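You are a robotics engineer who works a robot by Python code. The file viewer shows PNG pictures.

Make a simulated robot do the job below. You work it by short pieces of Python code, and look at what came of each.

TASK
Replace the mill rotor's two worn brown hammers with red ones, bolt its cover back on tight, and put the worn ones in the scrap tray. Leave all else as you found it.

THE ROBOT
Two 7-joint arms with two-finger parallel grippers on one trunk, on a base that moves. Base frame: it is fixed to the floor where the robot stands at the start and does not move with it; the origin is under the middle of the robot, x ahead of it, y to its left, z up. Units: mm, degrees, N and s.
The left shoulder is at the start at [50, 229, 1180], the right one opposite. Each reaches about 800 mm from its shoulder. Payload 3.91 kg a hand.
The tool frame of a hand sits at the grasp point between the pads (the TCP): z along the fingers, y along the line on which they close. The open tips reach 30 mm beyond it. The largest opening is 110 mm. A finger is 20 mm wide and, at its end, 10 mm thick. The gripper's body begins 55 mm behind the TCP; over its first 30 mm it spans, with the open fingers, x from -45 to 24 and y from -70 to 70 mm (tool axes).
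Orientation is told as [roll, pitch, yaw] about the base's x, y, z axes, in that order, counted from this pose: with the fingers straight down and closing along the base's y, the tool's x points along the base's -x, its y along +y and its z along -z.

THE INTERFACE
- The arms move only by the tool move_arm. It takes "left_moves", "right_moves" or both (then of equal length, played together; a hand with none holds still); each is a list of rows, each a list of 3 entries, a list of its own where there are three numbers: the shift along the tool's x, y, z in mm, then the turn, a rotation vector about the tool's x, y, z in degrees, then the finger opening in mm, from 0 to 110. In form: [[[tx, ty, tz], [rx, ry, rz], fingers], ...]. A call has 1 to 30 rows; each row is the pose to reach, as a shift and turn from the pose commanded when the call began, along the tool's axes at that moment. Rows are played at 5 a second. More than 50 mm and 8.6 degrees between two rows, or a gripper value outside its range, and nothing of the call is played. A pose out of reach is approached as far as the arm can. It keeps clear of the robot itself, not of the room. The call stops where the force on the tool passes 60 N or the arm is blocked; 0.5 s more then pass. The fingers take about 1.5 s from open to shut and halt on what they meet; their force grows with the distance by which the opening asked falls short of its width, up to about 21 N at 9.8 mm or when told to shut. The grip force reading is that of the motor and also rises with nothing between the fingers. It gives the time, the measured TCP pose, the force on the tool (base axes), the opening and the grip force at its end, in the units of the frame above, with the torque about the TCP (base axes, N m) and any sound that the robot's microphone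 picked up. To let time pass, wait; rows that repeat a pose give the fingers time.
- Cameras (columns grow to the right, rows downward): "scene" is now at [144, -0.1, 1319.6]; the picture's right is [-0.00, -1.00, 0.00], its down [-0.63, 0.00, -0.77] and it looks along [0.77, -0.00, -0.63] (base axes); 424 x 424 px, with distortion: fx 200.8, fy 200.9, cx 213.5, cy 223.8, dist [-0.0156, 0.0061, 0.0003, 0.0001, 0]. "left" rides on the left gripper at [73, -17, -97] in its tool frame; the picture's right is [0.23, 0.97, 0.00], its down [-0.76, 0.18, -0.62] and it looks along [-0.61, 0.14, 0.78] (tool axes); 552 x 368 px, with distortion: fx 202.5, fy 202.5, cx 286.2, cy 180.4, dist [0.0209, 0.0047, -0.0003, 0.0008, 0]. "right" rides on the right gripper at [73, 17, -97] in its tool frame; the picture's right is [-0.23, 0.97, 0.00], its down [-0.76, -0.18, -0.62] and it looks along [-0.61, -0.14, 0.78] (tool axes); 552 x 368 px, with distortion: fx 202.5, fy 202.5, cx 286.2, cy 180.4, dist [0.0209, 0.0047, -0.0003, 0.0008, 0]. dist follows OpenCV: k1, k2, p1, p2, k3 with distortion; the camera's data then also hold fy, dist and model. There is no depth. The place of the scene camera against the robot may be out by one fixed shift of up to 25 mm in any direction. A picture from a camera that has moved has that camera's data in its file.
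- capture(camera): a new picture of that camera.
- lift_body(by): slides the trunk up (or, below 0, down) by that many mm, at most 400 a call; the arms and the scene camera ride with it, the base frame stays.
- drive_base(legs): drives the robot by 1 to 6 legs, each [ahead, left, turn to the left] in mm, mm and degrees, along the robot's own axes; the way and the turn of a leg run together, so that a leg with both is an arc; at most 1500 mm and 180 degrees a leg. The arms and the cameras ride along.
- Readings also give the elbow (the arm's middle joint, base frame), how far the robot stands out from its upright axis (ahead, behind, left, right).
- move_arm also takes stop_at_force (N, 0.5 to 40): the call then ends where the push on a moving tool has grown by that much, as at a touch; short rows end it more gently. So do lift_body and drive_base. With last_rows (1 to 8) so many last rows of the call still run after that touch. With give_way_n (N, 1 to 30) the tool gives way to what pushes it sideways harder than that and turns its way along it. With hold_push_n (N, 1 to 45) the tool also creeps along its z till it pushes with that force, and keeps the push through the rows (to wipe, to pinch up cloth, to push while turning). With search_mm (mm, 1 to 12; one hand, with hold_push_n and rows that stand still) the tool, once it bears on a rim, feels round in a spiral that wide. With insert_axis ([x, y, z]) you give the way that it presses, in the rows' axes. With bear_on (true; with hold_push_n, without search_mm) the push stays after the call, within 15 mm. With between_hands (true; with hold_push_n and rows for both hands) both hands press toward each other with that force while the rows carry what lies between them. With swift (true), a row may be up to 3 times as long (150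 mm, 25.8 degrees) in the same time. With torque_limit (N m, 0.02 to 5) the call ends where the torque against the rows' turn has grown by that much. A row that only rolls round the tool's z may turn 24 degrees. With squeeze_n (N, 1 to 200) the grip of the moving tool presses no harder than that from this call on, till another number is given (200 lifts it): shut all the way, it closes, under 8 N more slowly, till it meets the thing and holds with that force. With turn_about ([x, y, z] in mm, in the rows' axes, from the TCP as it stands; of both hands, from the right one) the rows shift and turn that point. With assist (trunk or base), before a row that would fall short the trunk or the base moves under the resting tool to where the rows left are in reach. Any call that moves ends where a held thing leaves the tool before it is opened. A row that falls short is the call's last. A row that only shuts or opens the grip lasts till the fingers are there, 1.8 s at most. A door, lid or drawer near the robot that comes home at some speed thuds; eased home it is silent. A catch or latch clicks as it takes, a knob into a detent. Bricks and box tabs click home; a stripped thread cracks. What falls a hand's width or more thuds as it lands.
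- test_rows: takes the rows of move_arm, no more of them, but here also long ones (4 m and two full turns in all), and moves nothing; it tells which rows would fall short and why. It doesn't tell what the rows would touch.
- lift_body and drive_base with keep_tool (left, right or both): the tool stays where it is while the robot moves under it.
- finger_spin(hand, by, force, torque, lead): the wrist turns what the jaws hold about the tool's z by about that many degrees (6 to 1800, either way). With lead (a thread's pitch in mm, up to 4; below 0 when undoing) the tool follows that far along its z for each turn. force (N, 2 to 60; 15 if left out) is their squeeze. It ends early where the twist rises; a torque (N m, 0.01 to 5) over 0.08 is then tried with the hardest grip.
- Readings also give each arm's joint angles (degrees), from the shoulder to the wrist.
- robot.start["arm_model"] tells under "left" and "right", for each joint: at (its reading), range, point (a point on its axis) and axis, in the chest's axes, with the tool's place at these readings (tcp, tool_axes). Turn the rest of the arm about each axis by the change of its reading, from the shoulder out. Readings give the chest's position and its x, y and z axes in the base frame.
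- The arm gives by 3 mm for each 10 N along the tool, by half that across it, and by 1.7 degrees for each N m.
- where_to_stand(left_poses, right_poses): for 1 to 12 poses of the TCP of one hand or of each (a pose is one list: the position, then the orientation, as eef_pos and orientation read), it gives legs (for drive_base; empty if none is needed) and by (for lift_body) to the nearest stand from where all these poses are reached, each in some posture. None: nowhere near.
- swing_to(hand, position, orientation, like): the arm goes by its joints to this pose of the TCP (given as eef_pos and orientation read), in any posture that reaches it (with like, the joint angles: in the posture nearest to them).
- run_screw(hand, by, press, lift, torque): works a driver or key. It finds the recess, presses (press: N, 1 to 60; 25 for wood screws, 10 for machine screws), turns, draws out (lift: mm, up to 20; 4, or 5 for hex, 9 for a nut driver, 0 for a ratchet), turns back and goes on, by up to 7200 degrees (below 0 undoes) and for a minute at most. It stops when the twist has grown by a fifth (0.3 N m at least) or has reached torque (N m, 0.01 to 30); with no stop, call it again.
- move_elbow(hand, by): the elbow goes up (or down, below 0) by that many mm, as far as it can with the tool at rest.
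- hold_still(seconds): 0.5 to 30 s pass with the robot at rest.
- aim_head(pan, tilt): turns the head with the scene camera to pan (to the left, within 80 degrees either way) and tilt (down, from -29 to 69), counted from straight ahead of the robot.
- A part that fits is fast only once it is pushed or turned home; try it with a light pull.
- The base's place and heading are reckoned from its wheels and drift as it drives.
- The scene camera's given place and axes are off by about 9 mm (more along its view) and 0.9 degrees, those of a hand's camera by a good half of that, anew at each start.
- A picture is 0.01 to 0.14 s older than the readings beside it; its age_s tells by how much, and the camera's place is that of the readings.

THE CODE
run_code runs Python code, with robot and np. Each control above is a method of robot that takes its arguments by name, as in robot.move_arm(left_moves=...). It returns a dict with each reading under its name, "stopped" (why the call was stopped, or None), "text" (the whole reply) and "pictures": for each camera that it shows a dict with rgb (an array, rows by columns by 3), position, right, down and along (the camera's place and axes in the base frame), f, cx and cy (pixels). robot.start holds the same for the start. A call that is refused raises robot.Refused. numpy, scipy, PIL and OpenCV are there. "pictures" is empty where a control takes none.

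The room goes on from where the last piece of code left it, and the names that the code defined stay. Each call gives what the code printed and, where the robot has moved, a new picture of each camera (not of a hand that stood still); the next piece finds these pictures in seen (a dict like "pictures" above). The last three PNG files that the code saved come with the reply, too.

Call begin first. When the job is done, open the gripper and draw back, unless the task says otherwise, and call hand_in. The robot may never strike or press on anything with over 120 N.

Request:
begin()

```text
The code runs in /workdir/runs/start0.
t: 0.0
left_eef_pos: [361.9, 207.1, 1125.1]
left_orientation: [0.0, 0.0, 0.0]
left_force: [0.4, 0.1, -0.3]
left_wrist_torque: [-0.07, 0.01, 0.0]
left_opening: 110.0
left_grip_force: 0.1
left_joint angles: [117.0, 54.9, -94.4, 120.0, 112.4, -97.5, 66.1]
left_elbow: [224.5, 474.0, 1269.2]
right_eef_pos: [404.0, -100.4, 1073.8]
right_orientation: [0.0, 0.0, -0.1]
right_force: [0.1, 0.3, 0.2]
right_wrist_torque: [0.02, 0.02, 0.0]
right_opening: 110.1
right_grip_force: 0.0
right_joint angles: [111.9, 33.3, -100.2, 109.2, -72.1, 86.1, -106.3]
right_elbow: [302.0, -379.1, 1278.0]
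trunk travel left (down, up): [-400.0, 103.0]
robot x, y, heading: [1.1, -2.0, -0.1]
stands out: [449.0, 295.0, 531.0, 444.0]
chest position: [-1.3, -0.0, 1180.5]
chest axes: [[1.0, 0.0, 0.0], [0.0, 1.0, 0.0], [0.0, 0.0, 1.0]]
head pan, tilt: [-0.1, 39.3]
at 0 s; pictures: scene, right, left
```

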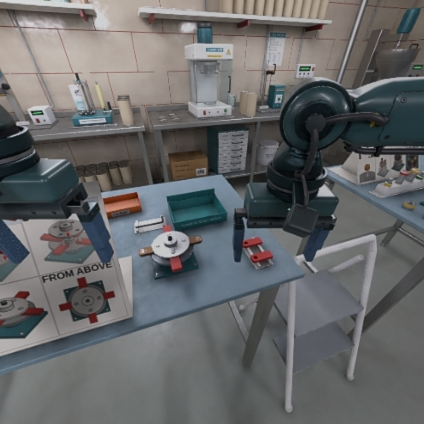

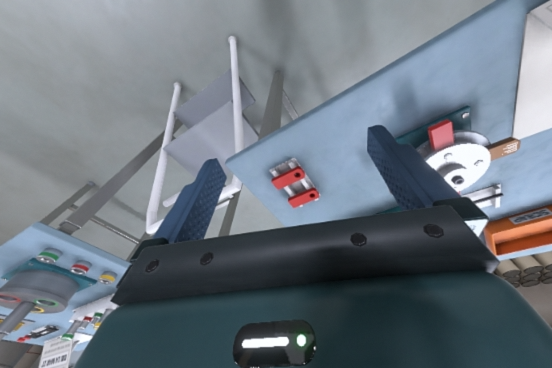

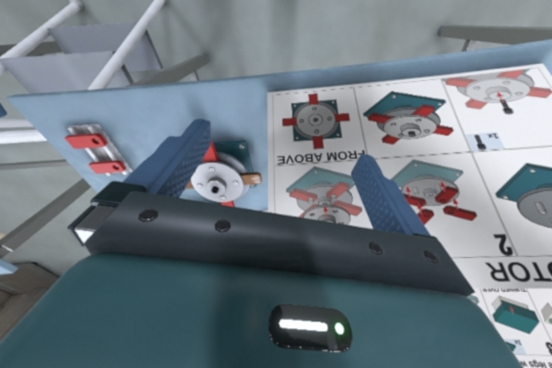

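```python
from PIL import Image
import cv2, os
print(robot.start.keys())
P=robot.start['pictures']
for k,v in P.items():
    print(k,{a:b for a,b in v.items() if a!='rgb'})
def save(p,name,box=None,s=3):
    im=Image.fromarray(np.asarray(p['rgb']).astype(np.uint8))
    if box: im=im.crop(box)
    im=im.resize((int(im.width*s),int(im.height*s)),Image.BICUBIC)
    im.save(name)
save(P['scene'],'a.png',(0,150,320,370),4)
save(P['left'],'b.png',None,2.5)
print(robot.start['arm_model'])
print(robot.start['text'])
```

```text
dict_keys(['stopped', 'text', 't', 'left_eef_pos', 'left_orientation', 'left_force', 'left_wrist_torque', 'left_opening', 'left_grip_force', 'left_joint angles', 'left_elbow', 'right_eef_pos', 'right_orientation', 'right_force', 'right_wrist_torque', 'right_opening', 'right_grip_force', 'right_joint angles', 'right_elbow', 'trunk travel left (down, up)', 'robot x, y, heading', 'stands out', 'chest position', 'chest axes', 'head pan, tilt', 'pictures', 'arm_model'])
scene {'position': array([ 1.4400e+02, -1.0000e-01,  1.3196e+03]), 'right': array([-0.0013, -1.    ,  0.    ]), 'down': array([-0.6339,  0.0008, -0.7734]), 'along': array([ 0.7734, -0.001 , -0.6339]), 'f': 200.8, 'cx': 213.5, 'cy': 223.8, 'fy': 200.9, 'dist': array([-0.0156,  0.0061,  0.0003,  0.0001,  0.    ]), 'model': 'radial', 'age_s': 0.072}
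right {'position': array([ 333.3,  -83.7, 1169.2]), 'right': array([ 0.2279,  0.9737, -0.0022]), 'down': array([ 0.7619, -0.177 ,  0.6231]), 'along': array([ 0.6063, -0.1436, -0.7821]), 'f': 202.5, 'cx': 286.2, 'cy': 180.4, 'fy': 202.5, 'dist': array([ 0.0209,  0.0047, -0.0003,  0.0008,  0.    ]), 'model': 'radial', 'age_s': 0.1}
left {'position': array([ 287.4,  189.6, 1222.1]), 'right': array([-2.275e-01,  9.738e-01, -7.000e-04]), 'down': array([0.7619, 0.1785, 0.6226]), 'along': array([ 0.6064,  0.1411, -0.7825]), 'f': 202.5, 'cx': 286.2, 'cy': 180.4, 'fy': 202.5, 'dist': array([ 0.0209,  0.0047, -0.0003,  0.0008,  0.    ]), 'model': 'radial', 'age_s': 0.084}
{'left': {'at': [117.05, 54.86, -94.41, 120.05, 112.41, -97.48, 66.12], 'range': [[-66.0, 170.0], [-23.0, 147.0], [-147.0, 147.0], [2.0, 144.0], [-164.0, 164.0], [-115.0, 115.0], [-172.0, 172.0]], 'point': [[50.0, 164.6, 0.0], [50.0, 229.0, 0.0], [97.7, 305.1, 24.3], [224.1, 471.0, 87.2], [279.2, 392.4, 107.3], [361.3, 207.6, 133.9], [361.3, 207.6, 78.9]], 'axis': [[0.0, -1.0, 0.0], [-0.4547, 0.0, 0.8906], [-0.5126, -0.8178, -0.2617], [0.3973, 0.0443, -0.9166], [-0.4022, 0.9062, -0.1305], [-0.914, -0.4057, 0.0002], [0.0, 0.0004, 1.0]], 'slides': [False, False, False, False, False, False, False], 'tcp': [361.3, 207.5, -56.1], 'tool_axes': [[-1.0, -0.001, 0.0], [-0.001, 1.0, -0.0004], [0.0, -0.0004, -1.0]]}, 'right': {'at': [111.89, 33.32, -100.2, 109.22, -72.12, 86.14, -106.3], 'range': [[-66.0, 170.0], [-23.0, 147.0], [-147.0, 147.0], [2.0, 144.0], [-164.0, 164.0], [-115.0, 115.0], [-172.0, 172.0]], 'point': [[50.0, -164.6, 0.0], [50.0, -229.0, 0.0], [122.1, -280.1, 29.0], [301.7, -382.8, 97.3], [347.0, -295.9, 97.0], [404.3, -100.6, 83.3], [404.3, -100.6, 28.3]], 'axis': [[0.0, -1.0, 0.0], [0.3729, 0.0, -0.9279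], [0.7754, -0.5493, 0.3116], [-0.2768, 0.1479, 0.9495], [0.2808, 0.9574, -0.0673], [-0.9596, 0.2814, -0.0003], [0.0003, 0.0, -1.0]], 'slides': [False, False, False, False, False, False, False], 'tcp': [404.4, -100.6, -106.7], 'tool_axes': [[-1.0, 0.0008, -0.0003], [0.0008, 1.0, 0.0], [0.0003, 0.0, -1.0]]}}
t: 0.0
left_eef_pos: [361.9, 207.1, 1125.1]
left_orientation: [0.0, 0.0, 0.0]
left_force: [0.4, 0.1, -0.3]
left_wrist_torque: [-0.07, 0.01, 0.0]
left_opening: 110.0
left_grip_force: 0.1
left_joint angles: [117.0, 54.9, -94.4, 120.0, 112.4, -97.5, 66.1]
left_elbow: [224.5, 474.0, 1269.2]
right_eef_pos: [404.0, -100.4, 1073.8]
right_orientation: [0.0, 0.0, -0.1]
right_force: [0.1, 0.3, 0.2]
right_wrist_torque: [0.02, 0.02, 0.0]
right_opening: 110.1
right_grip_force: 0.0
right_joint angles: [111.9, 33.3, -100.2, 109.2, -72.1, 86.1, -106.3]
right_elbow: [302.0, -379.1, 1278.0]
trunk travel left (down, up): [-400.0, 103.0]
robot x, y, heading: [1.1, -2.0, -0.1]
stands out: [449.0, 295.0, 531.0, 444.0]
chest position: [-1.3, -0.0, 1180.5]
chest axes: [[1.0, 0.0, 0.0], [0.0, 1.0, 0.0], [0.0, 0.0, 1.0]]
head pan, tilt: [-0.1, 39.3]
at 0 s; pictures: a.png, b.png
```

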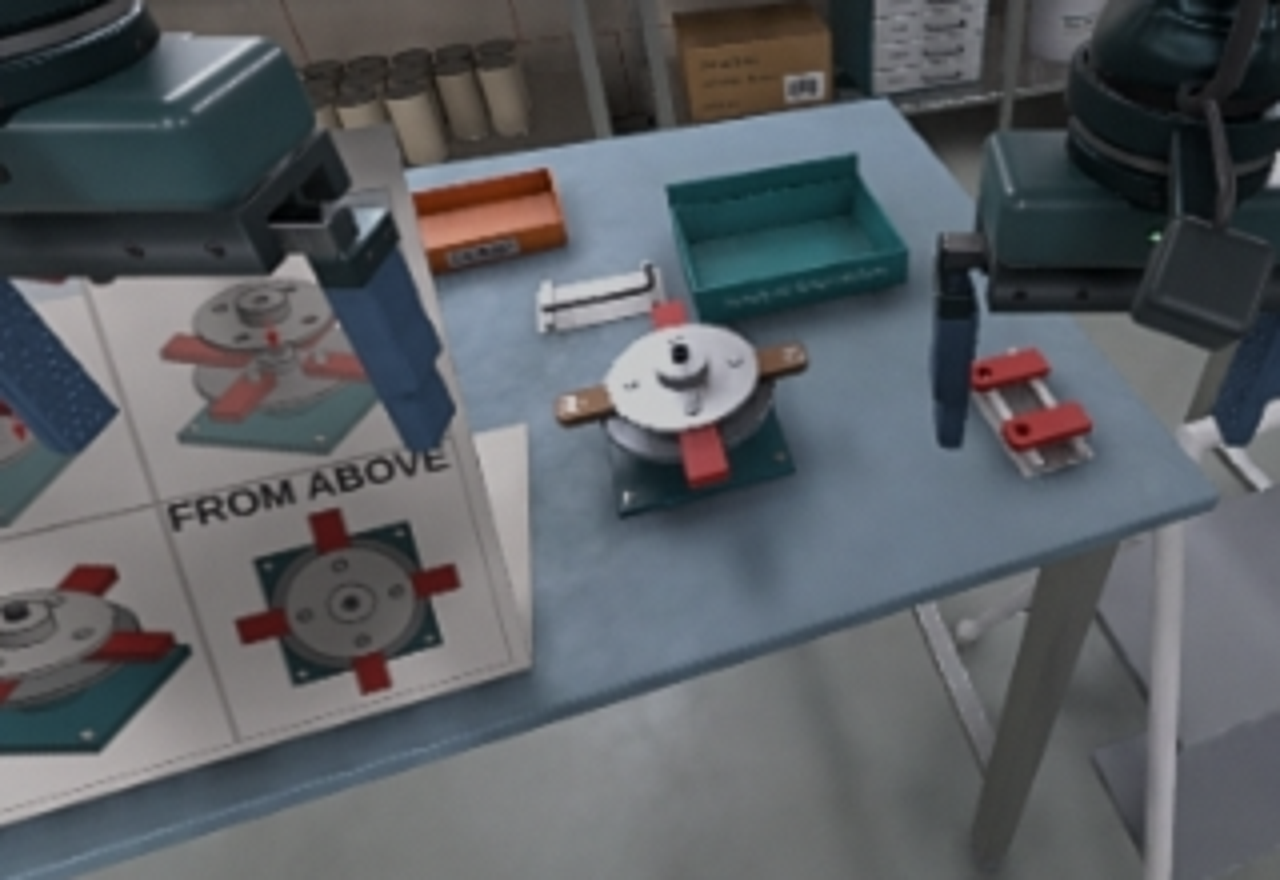

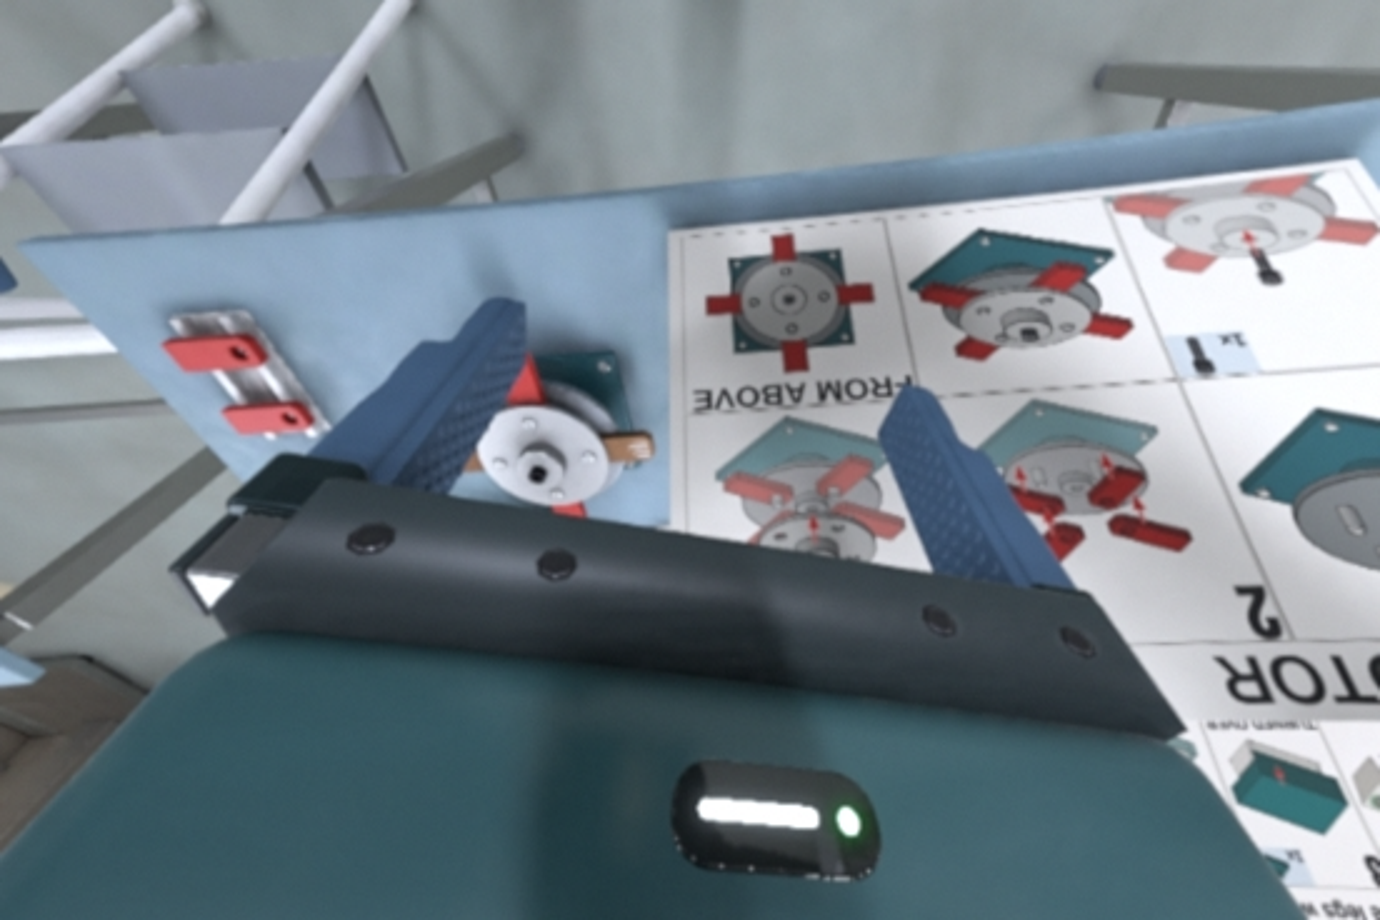

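```python
from scipy.spatial.transform import Rotation as Rot
R0=np.diag([-1.,1,-1])
def o2R(o): return Rot.from_euler('xyz',o,degrees=True).as_matrix()@R0
def R2o(R): return Rot.from_matrix(R@R0.T).as_euler('xyz',degrees=True)
def Kd(p):
    return np.array([[p['f'],0,p['cx']],[0,p.get('fy',p['f']),p['cy']],[0,0,1.]]),np.array(p.get('dist',np.zeros(5)),float)
def camR(p): return np.array([p['right'],p['down'],p['along']],float)
def ray(p,uv):
    K,d=Kd(p)
    n=cv2.undistortPoints(np.array([[uv]],float),K,d)[0,0]
    v=camR(p).T@np.array([n[0],n[1],1.])
    return np.array(p['position'],float),v/np.linalg.norm(v)
def onz(p,uv,z):
    o,v=ray(p,uv); return o+v*(z-o[2])/v[2]
def proj(p,X):
    K,d=Kd(p)
    X=np.atleast_2d(np.array(X,float))
    c=(X-np.array(p['position']))@camR(p).T
    uv,_=cv2.projectPoints(c,np.zeros(3),np.zeros(3),K,d)
    return uv[:,0]
def tri(obs):
    A=np.zeros((3,3));b=np.zeros(3);rs=[]
    for p,uv in obs:
        o,v=ray(p,uv);M=np.eye(3)-np.outer(v,v);A+=M;b+=M@o;rs.append((o,M))
    X=np.linalg.solve(A,b)
    return X,[round(float(np.linalg.norm(M@(X-o))),1) for o,M in rs]
np.set_printoptions(precision=1,suppress=True)
S0,L0,Rr0=P['scene'],P['left'],P['right']
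print('bolt',tri([(S0,(170,238)),(L0,(215,189.5)),(Rr0,(458,180))]))
print('corner',tri([(S0,(304,275)),(L0,(8,97)),(Rr0,(226,160))]))
print('red1 hole',tri([(S0,(255.5,258)),(L0,(96,141)),(Rr0,(297,174))]))
r=robot.aim_head(pan=35,tilt=35)
print(r['text'])
c=robot.capture(camera='scene')
save(c['pictures']['scene'],'a.png',None,3)
```

```text
bolt (array([565.1, 118. , 931.1]), [8.5, 2.7, 7.1])
corner (array([ 511.2, -258.1,  834.6]), [12.1, 5.2, 11.2])
red1 hole (array([ 549.5, -120.9,  866.3]), [10.3, 2.4, 8.4])
t: 1.4
left_eef_pos: [361.9, 207.1, 1125.1]
left_orientation: [0.0, 0.0, 0.0]
left_force: [0.1, -0.2, -0.2]
left_wrist_torque: [0.02, -0.01, 0.02]
left_opening: 110.0
left_grip_force: 0.0
left_joint angles: [117.0, 54.9, -94.4, 120.0, 112.4, -97.5, 66.1]
left_elbow: [224.5, 474.0, 1269.2]
right_eef_pos: [404.0, -100.4, 1073.8]
right_orientation: [0.0, 0.0, -0.1]
right_force: [-0.2, 0.1, -0.6]
right_wrist_torque: [0.04, 0.01, 0.02]
right_opening: 110.1
right_grip_force: 0.1
right_joint angles: [111.9, 33.3, -100.2, 109.2, -72.1, 86.1, -106.3]
right_elbow: [302.0, -379.1, 1278.0]
trunk travel left (down, up): [-400.0, 103.0]
robot x, y, heading: [1.1, -2.0, -0.1]
stands out: [449.0, 295.0, 531.0, 444.0]
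chest position: [-1.3, -0.0, 1180.5]
chest axes: [[1.0, 0.0, 0.0], [0.0, 1.0, 0.0], [0.0, 0.0, 1.0]]
head pan, tilt: [35.0, 35.1]
at 1 s; pictures: scene, a.png
```

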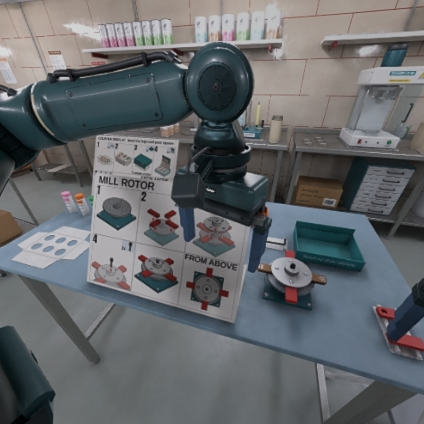

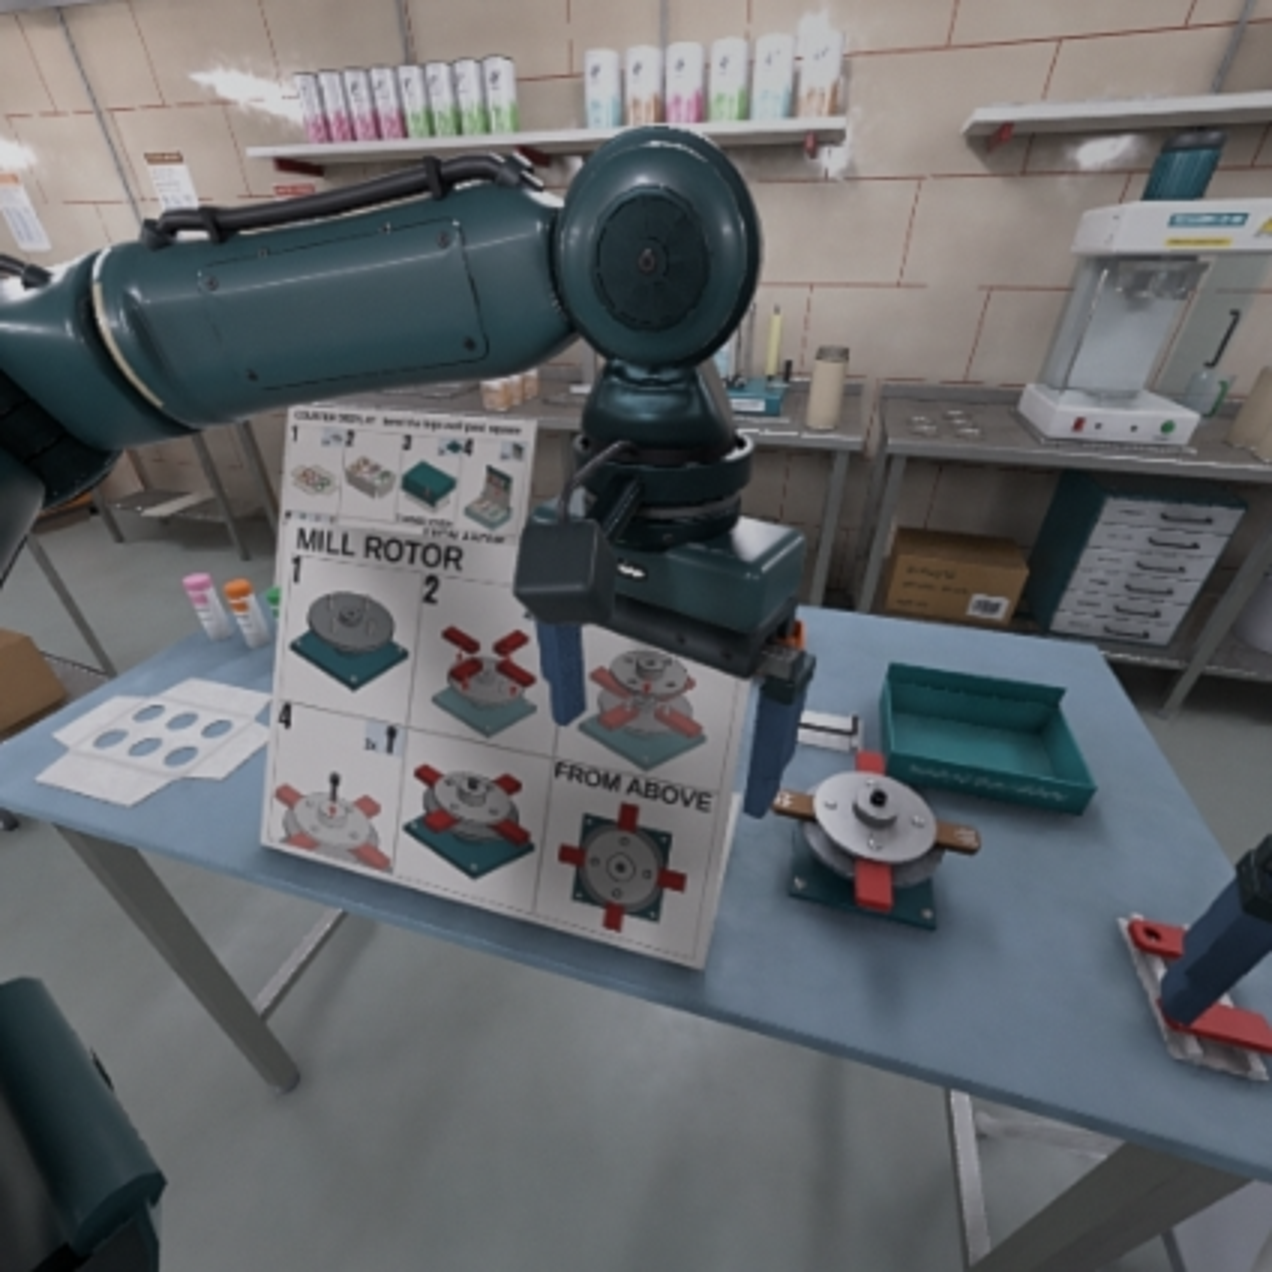

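```python
S1=c['pictures']['scene']
save(S1,'a.png',(80,125,260,330),6)
for n,uv in dict(cardBR=(132.5,317),trayO_FR=(141.5,211),trayO_BR=(137,193),key1=(135,233),key2=(165,226),greenFL=(174,230),greenFR=(226,220),greenBR=(214,195),baseFL=(155,279),baseFR=(198.5,268),corner=(304,275),cornerB=(221,175),edge=(0,370),rackFR=(274,264),rackFL=(257,269)).items():
    print(n,onz(S0,uv,845))
for n,uv in dict(cardBR=(234,322),cardBL=(87,281),baseFL=(263,298),baseFR=(312,309),cornerB=(366,216)).items():
    print(n,onz(S1,uv,845))
print('cardBR',tri([(S0,(132.5,317)),(L0,(267.5,92))]))
print('baseFL',tri([(S0,(155,279)),(L0,(246,140)),(Rr0,(470,106))]))
print('card TL', tri([(S1,(94,172)),(L0,(560,300))]))
```

```text
cardBR [372.4 193.1 845. ]
trayO_FR [805.3 290.8 845. ]
trayO_BR [947.  350.9 845. ]
key1 [672.1 277.1 845. ]
key2 [710.5 177.8 845. ]
greenFL [688.1 141.2 845. ]
greenFR [745.9 -48.6 845. ]
greenBR [928.4  -3.4 845. ]
baseFL [479.8 163.1 845. ]
baseFR [518.1  43.5 845. ]
corner [ 492.5 -258.7  845. ]
cornerB [1131.4  -41.2  845. ]
edge [266.4 423.6 845. ]
rackFR [ 532.6 -182.2  845. ]
rackFL [ 514.2 -128.   845. ]
cardBR [373.7 179.  845. ]
cardBL [230.  602.5 845. ]
baseFL [478.2 147.8 845. ]
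baseFR [520.8  28.8 845. ]
cornerB [1131.5  -60.8  845. ]
cardBR (array([379.4, 185.4, 855.2]), [11.9, 11.9])
baseFL (array([489.4, 158.3, 852.5]), [13.0, 4.6, 10.7])
card TL (array([  20.9, -264.6, 1399.1]), [51.2, 51.2])
at 1 s; pictures: a.png
```

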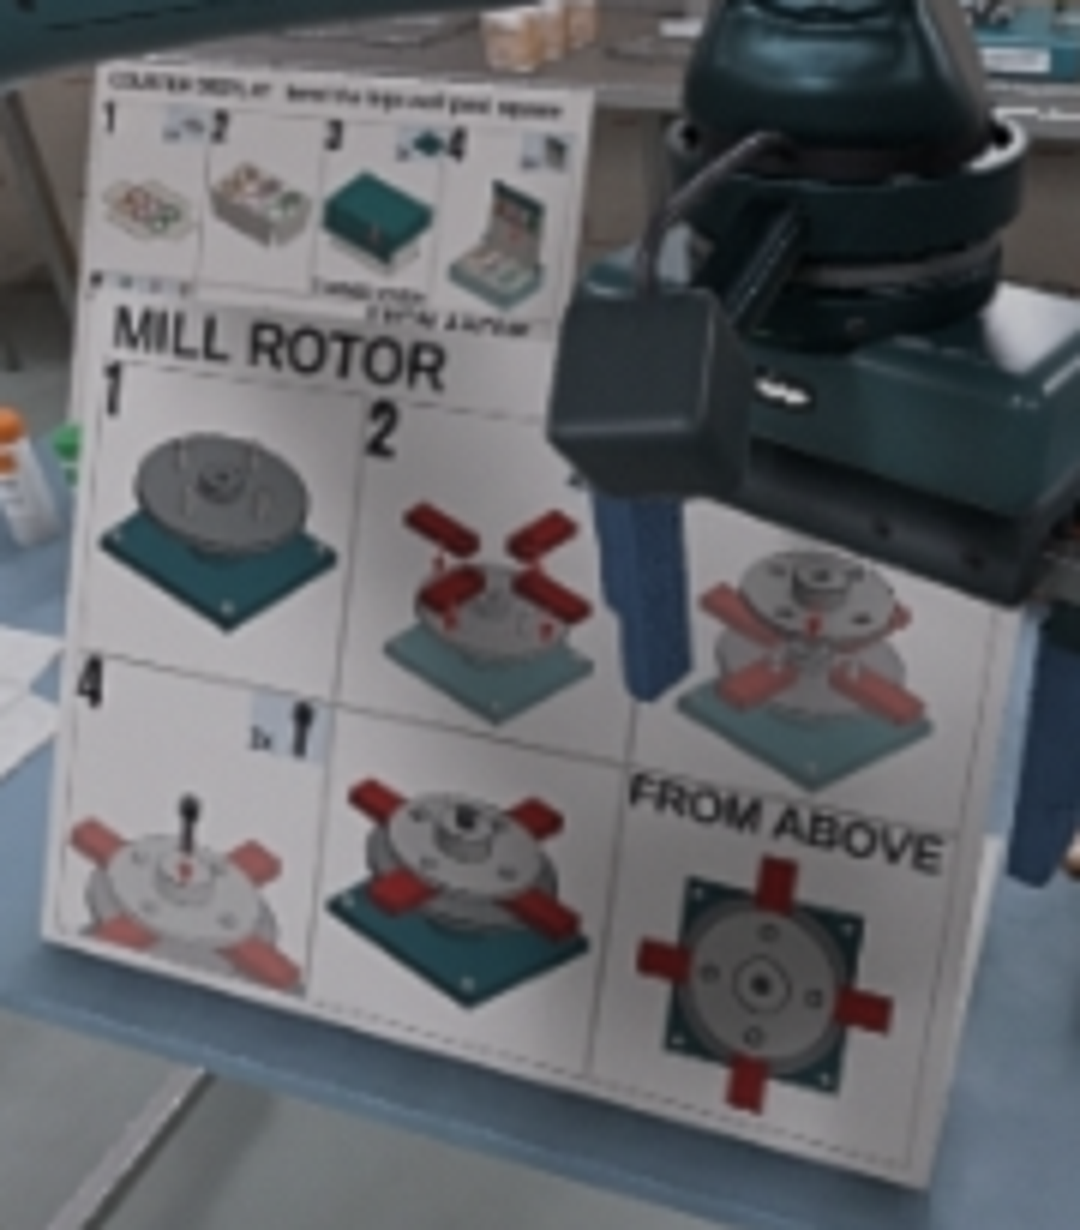

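```python
ST={'last':r}
def upd(r):
    if 'right_eef_pos' in r: ST['last']=r
    return r
def pose(h):
    r=ST['last']; return np.array(r[h+'_eef_pos'],float),o2R(r[h+'_orientation'])
OP={'left':110,'right':110}
def brief(r,h='right'):
    print(f"t={r['t']} {h} pos",np.array(r[h+'_eef_pos']),'ori',np.array(r[h+'_orientation']),'F',np.array(r[h+'_force']),'T',r[h+'_wrist_torque'],'open',r[h+'_opening'],'grip',r[h+'_grip_force'],'stopped:',r['stopped'])
    known=('t:','left_','right_','trunk travel','robot x','stands out','chest ','head pan')
    ex=[l for l in r['text'].split('\n') if l.strip() and not l.startswith(known)]
    if ex: print('   >>',' | '.join(ex))
def mkrows(h,wps,step=30,astep=6,op=None):
    p0,Rb=pose(h); rows=[]; pc,Rc=p0,Rb
    o=OP[h] if op is None else op
    for p,R in wps:
        p=pc if p is None else np.array(p,float)
        R=Rc if R is None else (o2R(R) if np.ndim(R)==1 else R)
        rv=Rot.from_matrix(Rc.T@R).as_rotvec()
        n=max(1,int(np.ceil(max(np.linalg.norm(p-pc)/step,np.degrees(np.linalg.norm(rv))/astep))))
        for i in range(1,n+1):
            pi=pc+(p-pc)*i/n; Ri=Rc@Rot.from_rotvec(rv*i/n).as_matrix()
            rows.append([(Rb.T@(pi-p0)).tolist(),Rot.from_matrix(Rb.T@Ri).as_rotvec(degrees=True).tolist(),float(o)])
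        pc,Rc=p,R
    return rows
def go(h,p=None,R=None,op=None,step=30,astep=6,wps=None,hold=0,quiet=False,**kw):
    rows=mkrows(h,wps or [(p,R)],step,astep,op)
    rows+= [rows[-1]]*hold
    assert len(rows)<=30,len(rows)
    if op is not None: OP[h]=op
    r=upd(robot.move_arm(**{h+'_moves':rows},**kw))
    if not quiet or r['stopped']: brief(r,h)
    return r
def test(h,p=None,R=None,wps=None):
    r=robot.test_rows(**{h+'_moves':mkrows(h,wps or [(p,R)],100,20)}); print(r['text']); return r
def cap(cam): return robot.capture(camera=cam)['pictures'][cam]
test('left',[230,300,1200],[0,0,0])
r=go('left',wps=[([320,230,1200],None),([230,300,1200],None)])
print(r['left_elbow'],r['left_joint angles'],r['stands out'])
upd(robot.aim_head(pan=0,tilt=69)); A=cap('scene'); save(A,'a.png',None,2)
upd(robot.aim_head(pan=-50,tilt=55)); B=cap('scene'); save(B,'b.png',None,2)
upd(robot.aim_head(pan=50,tilt=50)); C=cap('scene'); save(C,'c.png',None,2)
```

```text
every row is in reach
t=3.4 left pos [ 230.1  299.6 1197.1] ori [-0.1  0.  -0.1] F [ 0.  -0.2 -0.1] T [-0.01, -0.01, -0.02] open 110.0 grip 0.0 stopped: None
   >> left joints allow a turn about the tool's z of: [230.0, -110.0]
[97.8, 531.2, 1245.7] [146.8, 78.6, -98.0, 132.5, 133.2, -115.4, 63.3] [450.0, 295.0, 592.0, 445.0]
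at 9 s; pictures: scene, left, a.png, b.png, c.png
```

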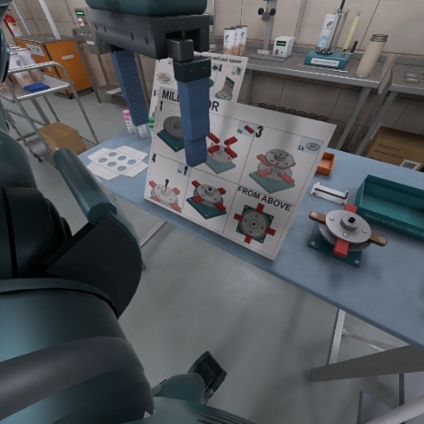

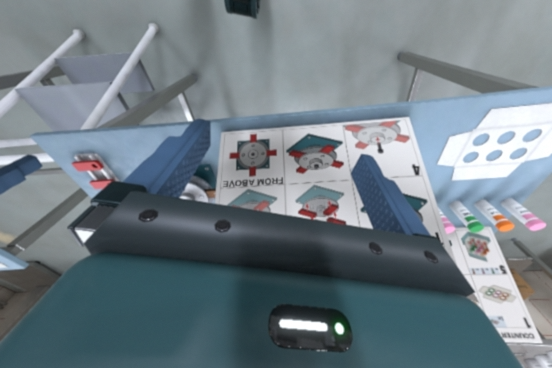

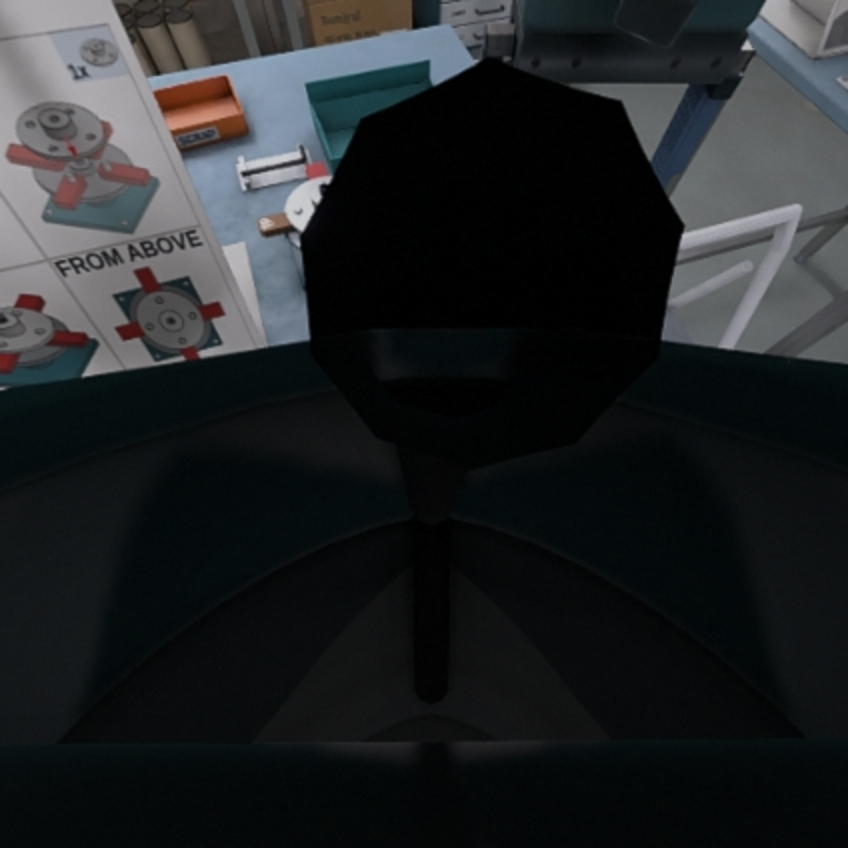

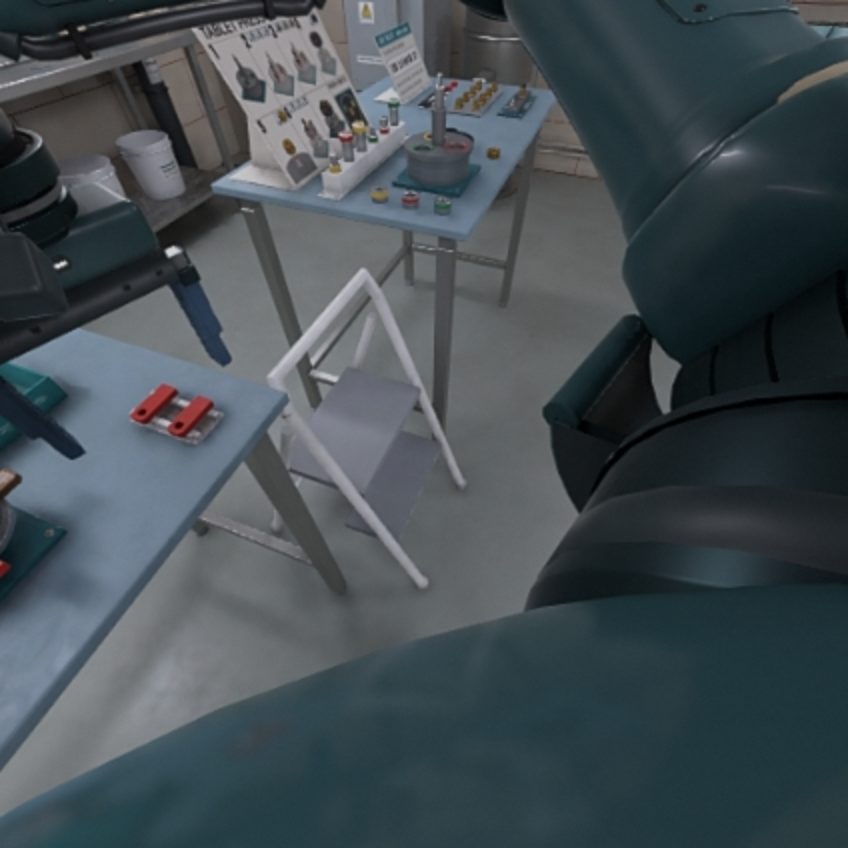

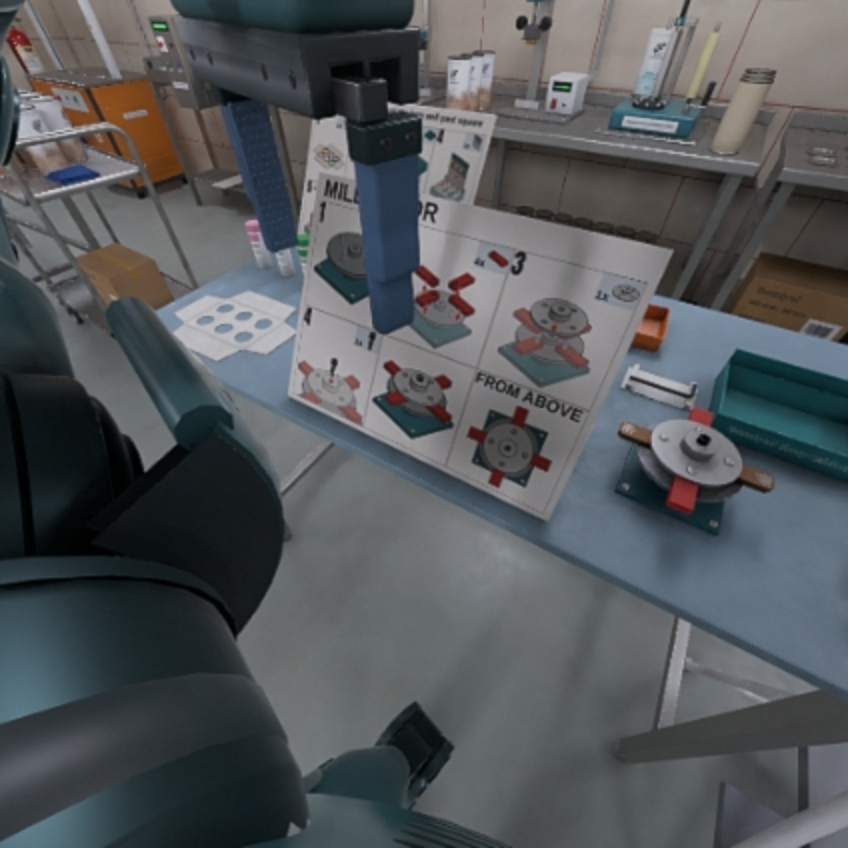

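```python
th=np.radians(18.4); U=np.array([np.cos(th),np.sin(th),0]); V=np.array([-np.sin(th),np.cos(th),0]); Z=np.array([0,0,1.])
def uvz(X): return np.array([X@U,X@V,X[2]])
def onv(p,uv,v):
    o,d=ray(p,uv); return o+d*(v-o@V)/(d@V)
br=onz(C,(274,260),850); print('BR',uvz(br))
vv=br@V
print('TR',uvz(onv(C,(336,125),vv)), uvz(onv(S0,(96.2,181.3),58)))
print('foot end',uvz(onz(S0,(132,256.5),850)))
print('leg foot',uvz(onz(C,(308,373),0)),uvz(onz(B,(170,296),0)),uvz(onz(S0,(246,366),0)))
print('ladder',uvz(onz(B,(211,292),0)),uvz(onz(B,(231,243),0)))
print('wheel',onz(C,(207,351),100),onz(C,(227,373),100),onz(C,(207,351),160))
print('left leg',uvz(onz(S1,(96,362),0)))
print(robot.where_to_stand(right_poses=[[565,115,1000,0,0,18],[565,115,900,0,0,108],[690,225,870,0,0,18],[850,350,900,0,0,18],[540,-150,870,0,0,108]])['text'])
```

```text
BR [413.  47. 850.]
TR [ 449.8   47.  1173.4] [ 539.4   58.  1139.1]
foot end [608.9  61.8 850. ]
leg foot [ 432.8 -340.6    0. ] [ 446.3 -324.7    0. ] [ 419.4 -331.3    0. ]
ladder [ 215.7 -442.6    0. ] [ 211.7 -827.5   -0. ]
wheel [169.7 218.9 100. ] [186.5  86.  100. ] [166.  211.8 160. ]
left leg [414.4 821.9  -0. ]
legs: [[150.0, 225.0, 0.0], [0.0, 0.0, 90.0]]
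by: -200.0
at 9 s; pictures: scene
```

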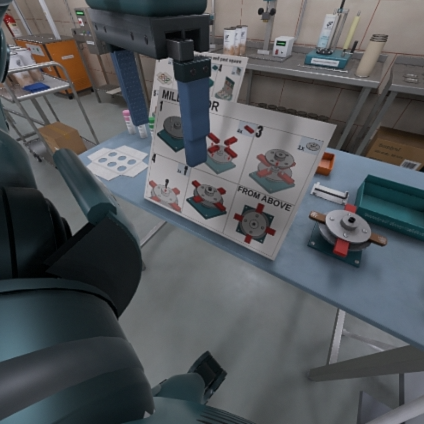

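```python
test('right',[380,-150,1080],[0,50,0])
r=go('right',[380,-150,1080],[0,50,0])
D=cap('right'); save(D,'a.png',None,2)
```

```text
every row is in reach
t=10.8 right pos [ 380.3 -149.6 1079.9] ori [ 0.2 50.   0.3] F [-0.5 -0.9  0.2] T [0.05, -0.01, -0.01] open 110.1 grip 0.0 stopped: None
   >> right joints allow a turn about the tool's z of: [320.0, -50.0]
at 11 s; pictures: scene, right, a.png
```

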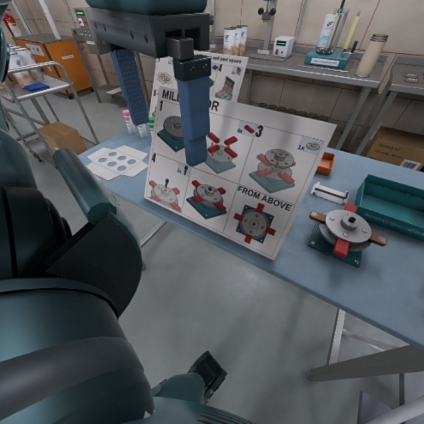

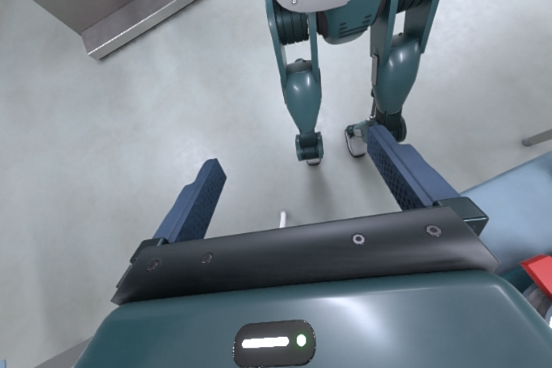

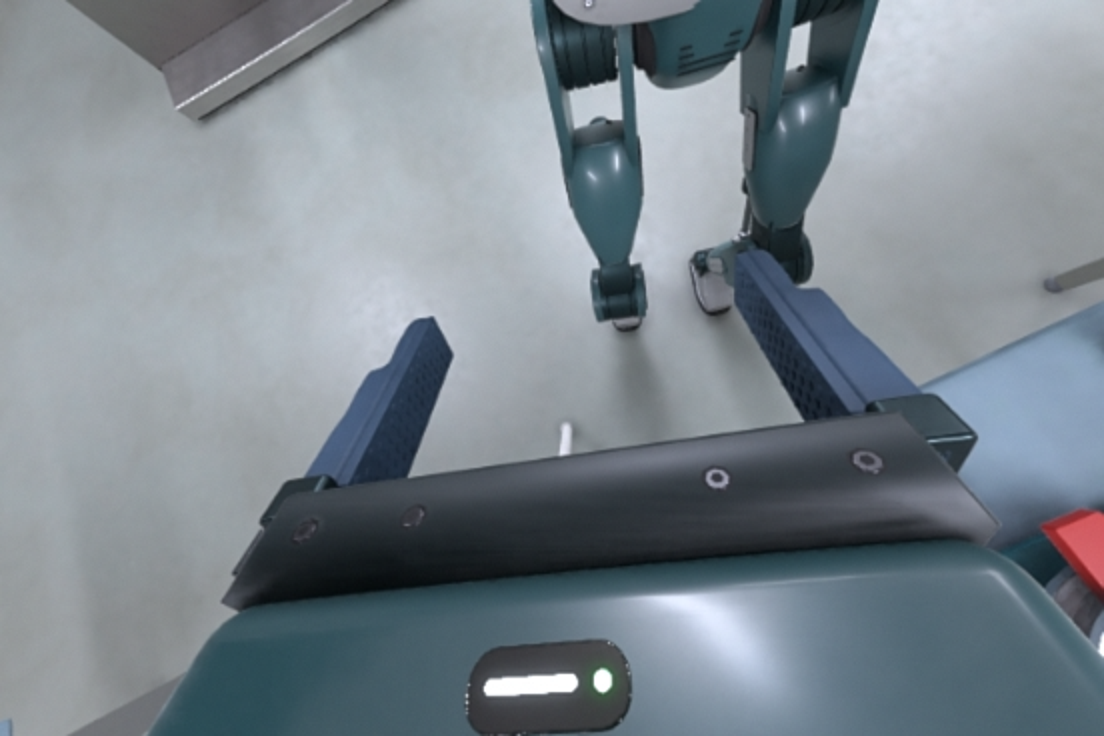

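```python
r=go('right',[360,-250,1060],[0,75,-25])
E=cap('right'); save(E,'a.png',None,2)
print(E['position'])
r=go('right',[330,-200,1150],[0,0,0])
```

```text
t=12.5 right pos [ 360.5 -250.1 1061.7] ori [ -0.3  74.9 -25.8] F [ 0.4  0.2 -0.8] T [0.01, 0.01, 0.0] open 110.1 grip 0.0 stopped: None
   >> right joints allow a turn about the tool's z of: [310.0, -40.0]
[ 436.7 -268.  1157.4]
t=15.8 right pos [ 329.4 -199.5 1146.9] ori [0.  0.3 0.6] F [-0.5  0.4 -0.3] T [0.02, 0.0, 0.0] open 110.1 grip 0.1 stopped: None
   >> right joints allow a turn about the tool's z of: [300.0, -60.0]
at 16 s; pictures: scene, right, a.png
```

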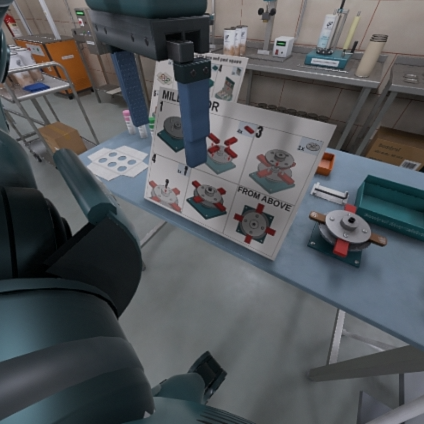

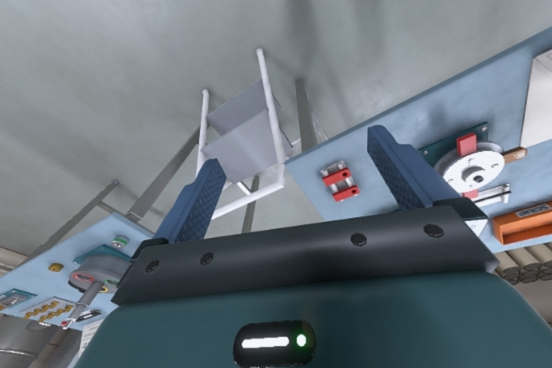

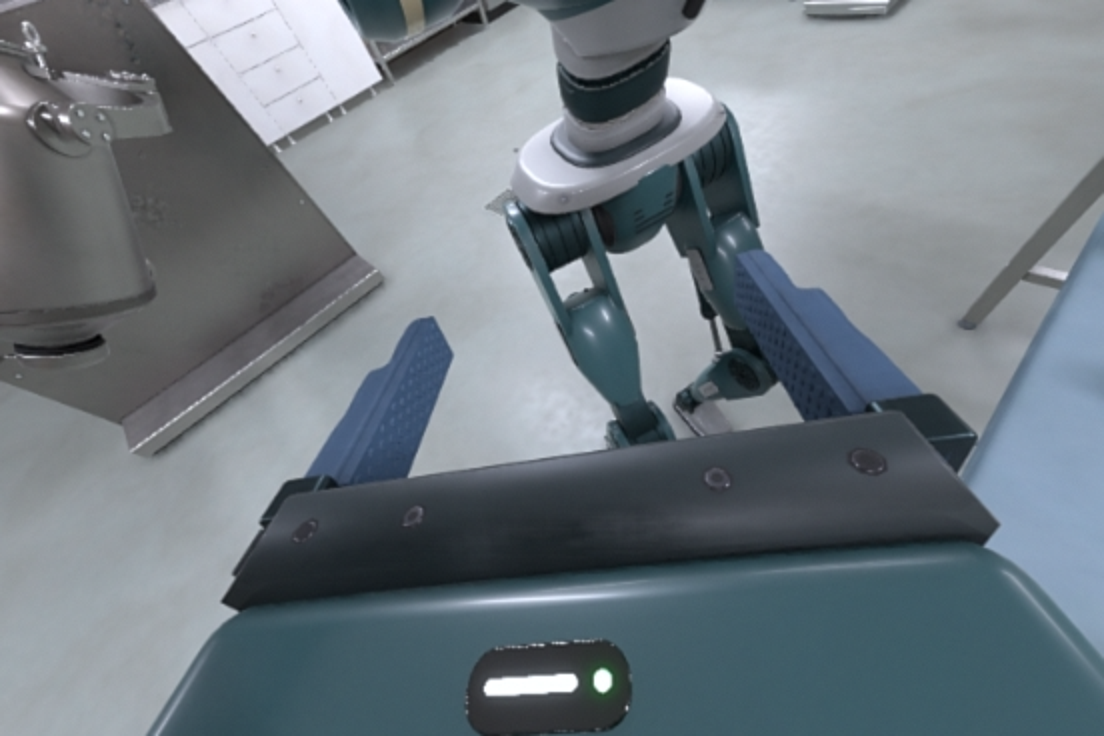

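```python
r=upd(robot.drive_base(legs=[[0,0,18.4],[195,60,0]])); print(r['text'])
upd(robot.aim_head(pan=-5,tilt=45)); S2=cap('scene'); save(S2,'a.png',None,3)
```

```text
t: 18.9
left_eef_pos: [287.4, 479.3, 1199.1]
left_orientation: [0.0, -0.1, 19.1]
left_force: [0.7, 0.1, -0.6]
left_wrist_torque: [0.02, 0.02, -0.01]
left_opening: 110.0
left_grip_force: 0.1
left_joint angles: [146.6, 78.6, -98.0, 132.5, 133.2, -115.5, 63.3]
left_elbow: [86.5, 651.9, 1247.8]
right_eef_pos: [545.5, 40.9, 1146.0]
right_orientation: [-0.1, 0.1, 19.5]
right_force: [-0.3, 0.0, -0.1]
right_wrist_torque: [0.0, 0.02, 0.02]
right_opening: 110.1
right_grip_force: 0.2
right_joint angles: [139.9, 52.6, -113.9, 124.1, -56.6, 89.1, -115.7]
right_elbow: [496.6, -256.5, 1331.8]
trunk travel left (down, up): [-401.0, 102.0]
robot x, y, heading: [168.6, 119.4, 18.9]
stands out: [375.0, 295.0, 592.0, 531.0]
chest position: [168.6, 121.6, 1181.1]
chest axes: [[0.9456, 0.3254, 0.0003], [-0.3254, 0.9456, 0.0001], [-0.0002, -0.0001, 1.0]]
head pan, tilt: [50.0, 50.1]
at 21 s; pictures: scene, right, left, a.png
```

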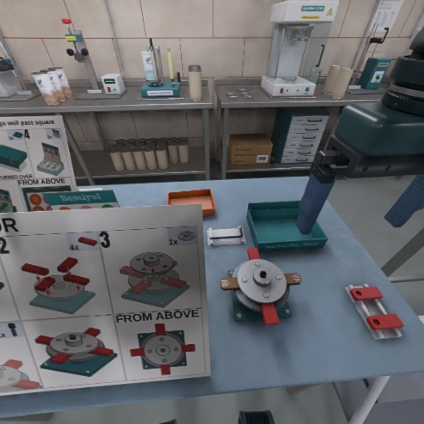

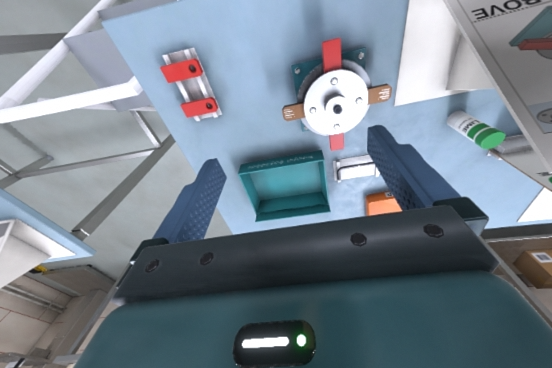

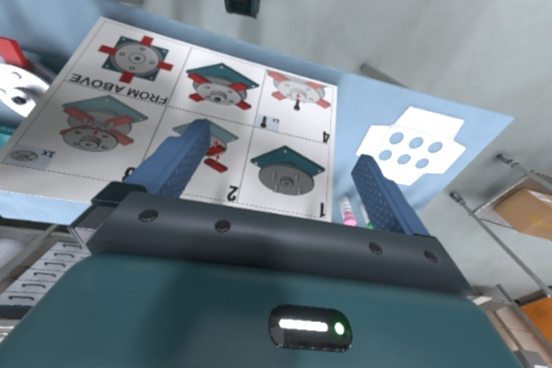

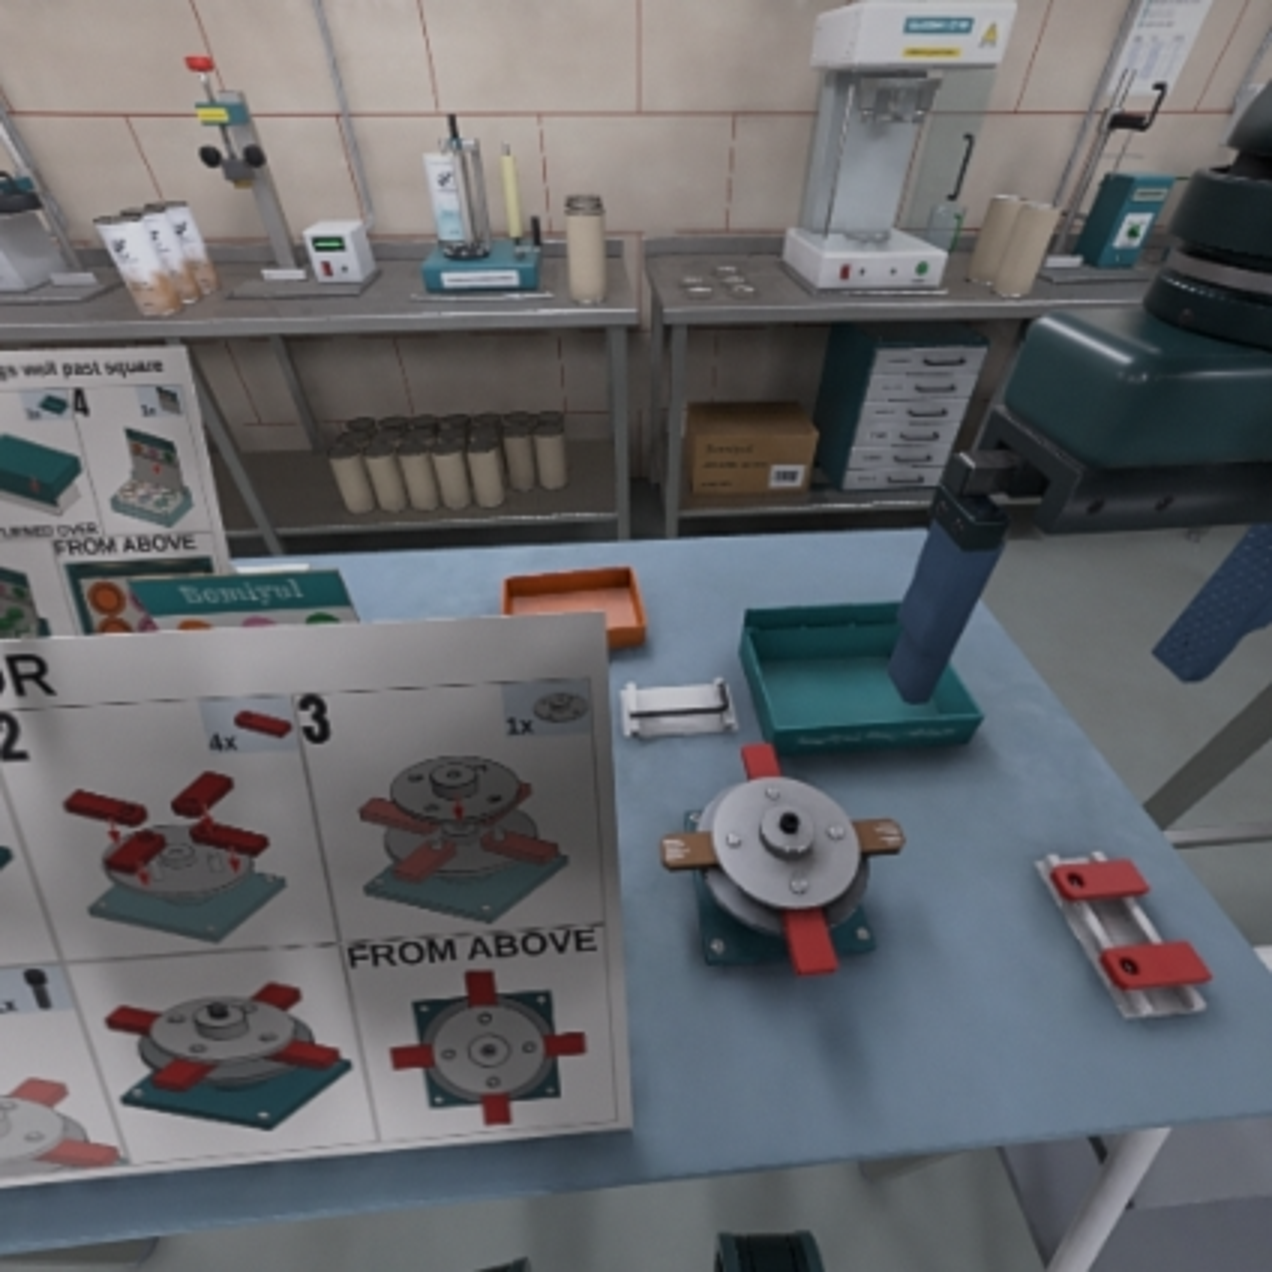

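```python
TH=18.4
def W(u,v,z): return U*u+V*v+Z*z
def ORI(yaw=0,pitch=0,roll=0): return o2R([roll,pitch,TH+yaw])
CAMT=np.array([73,17,-97.])
def tp(h='right'):
    p,R=pose(h); return uvz(p)
VIEWS={}
def shot(name,cam='right'):
    r=robot.capture(camera=cam); p=r['pictures'][cam]
    if 'right_eef_pos' in r: upd(r)
    p=dict(p); h='left' if cam=='left' else 'right'
    p['tp'],p['tR']=pose(h); p['open']=ST['last'][h+'_opening']
    VIEWS[name]=p; return p
G0=shot('g0')
print('bolt',uvz(tri([(G0,(337,109)),(S2,(263,274.5))])[0]))
r=go('right',W(545,-85,1010),ORI(0,20))
p=shot('r1'); save(p,'a.png',None,2.5); print(uvz(p['position']), r['right_joint angles'])
test('right',W(690,-30,990),ORI(0,10))
r=go('right',W(690,-30,990),ORI(0,10))
p=shot('k1'); save(p,'b.png',None,2.5); print(uvz(p['position']), r['right_joint angles'],r['chest position'])
```

```text
bolt [570.6 -68.9 922.9]
t=22.0 right pos [ 545.7   92.3 1010.2] ori [ 0.1 20.4 18.4] F [-0.7  0.6  0.2] T [-0.02, -0.02, 0.0] open 110.1 grip 0.2 stopped: None
   >> right joints allow a turn about the tool's z of: [300.0, -60.0]
[ 511.2  -69.8 1126.5] [116.7, 37.9, -120.8, 113.1, -56.1, 78.6, -117.6]
every row is in reach
t=23.6 right pos [662.2 189.1 994.7] ori [-0.1 10.1 18.7] F [ 0.1  0.4 -0.6] T [0.0, 0.01, 0.01] open 110.1 grip 0.1 stopped: None
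   >> right joints allow a turn about the tool's z of: [310.0, -50.0]
[ 633.4  -13.4 1101. ] [108.5, 19.8, -118.5, 81.1, -60.1, 78.2, -128.3] [169.0, 121.8, 1180.6]
at 24 s; pictures: scene, right, a.png, b.png
```

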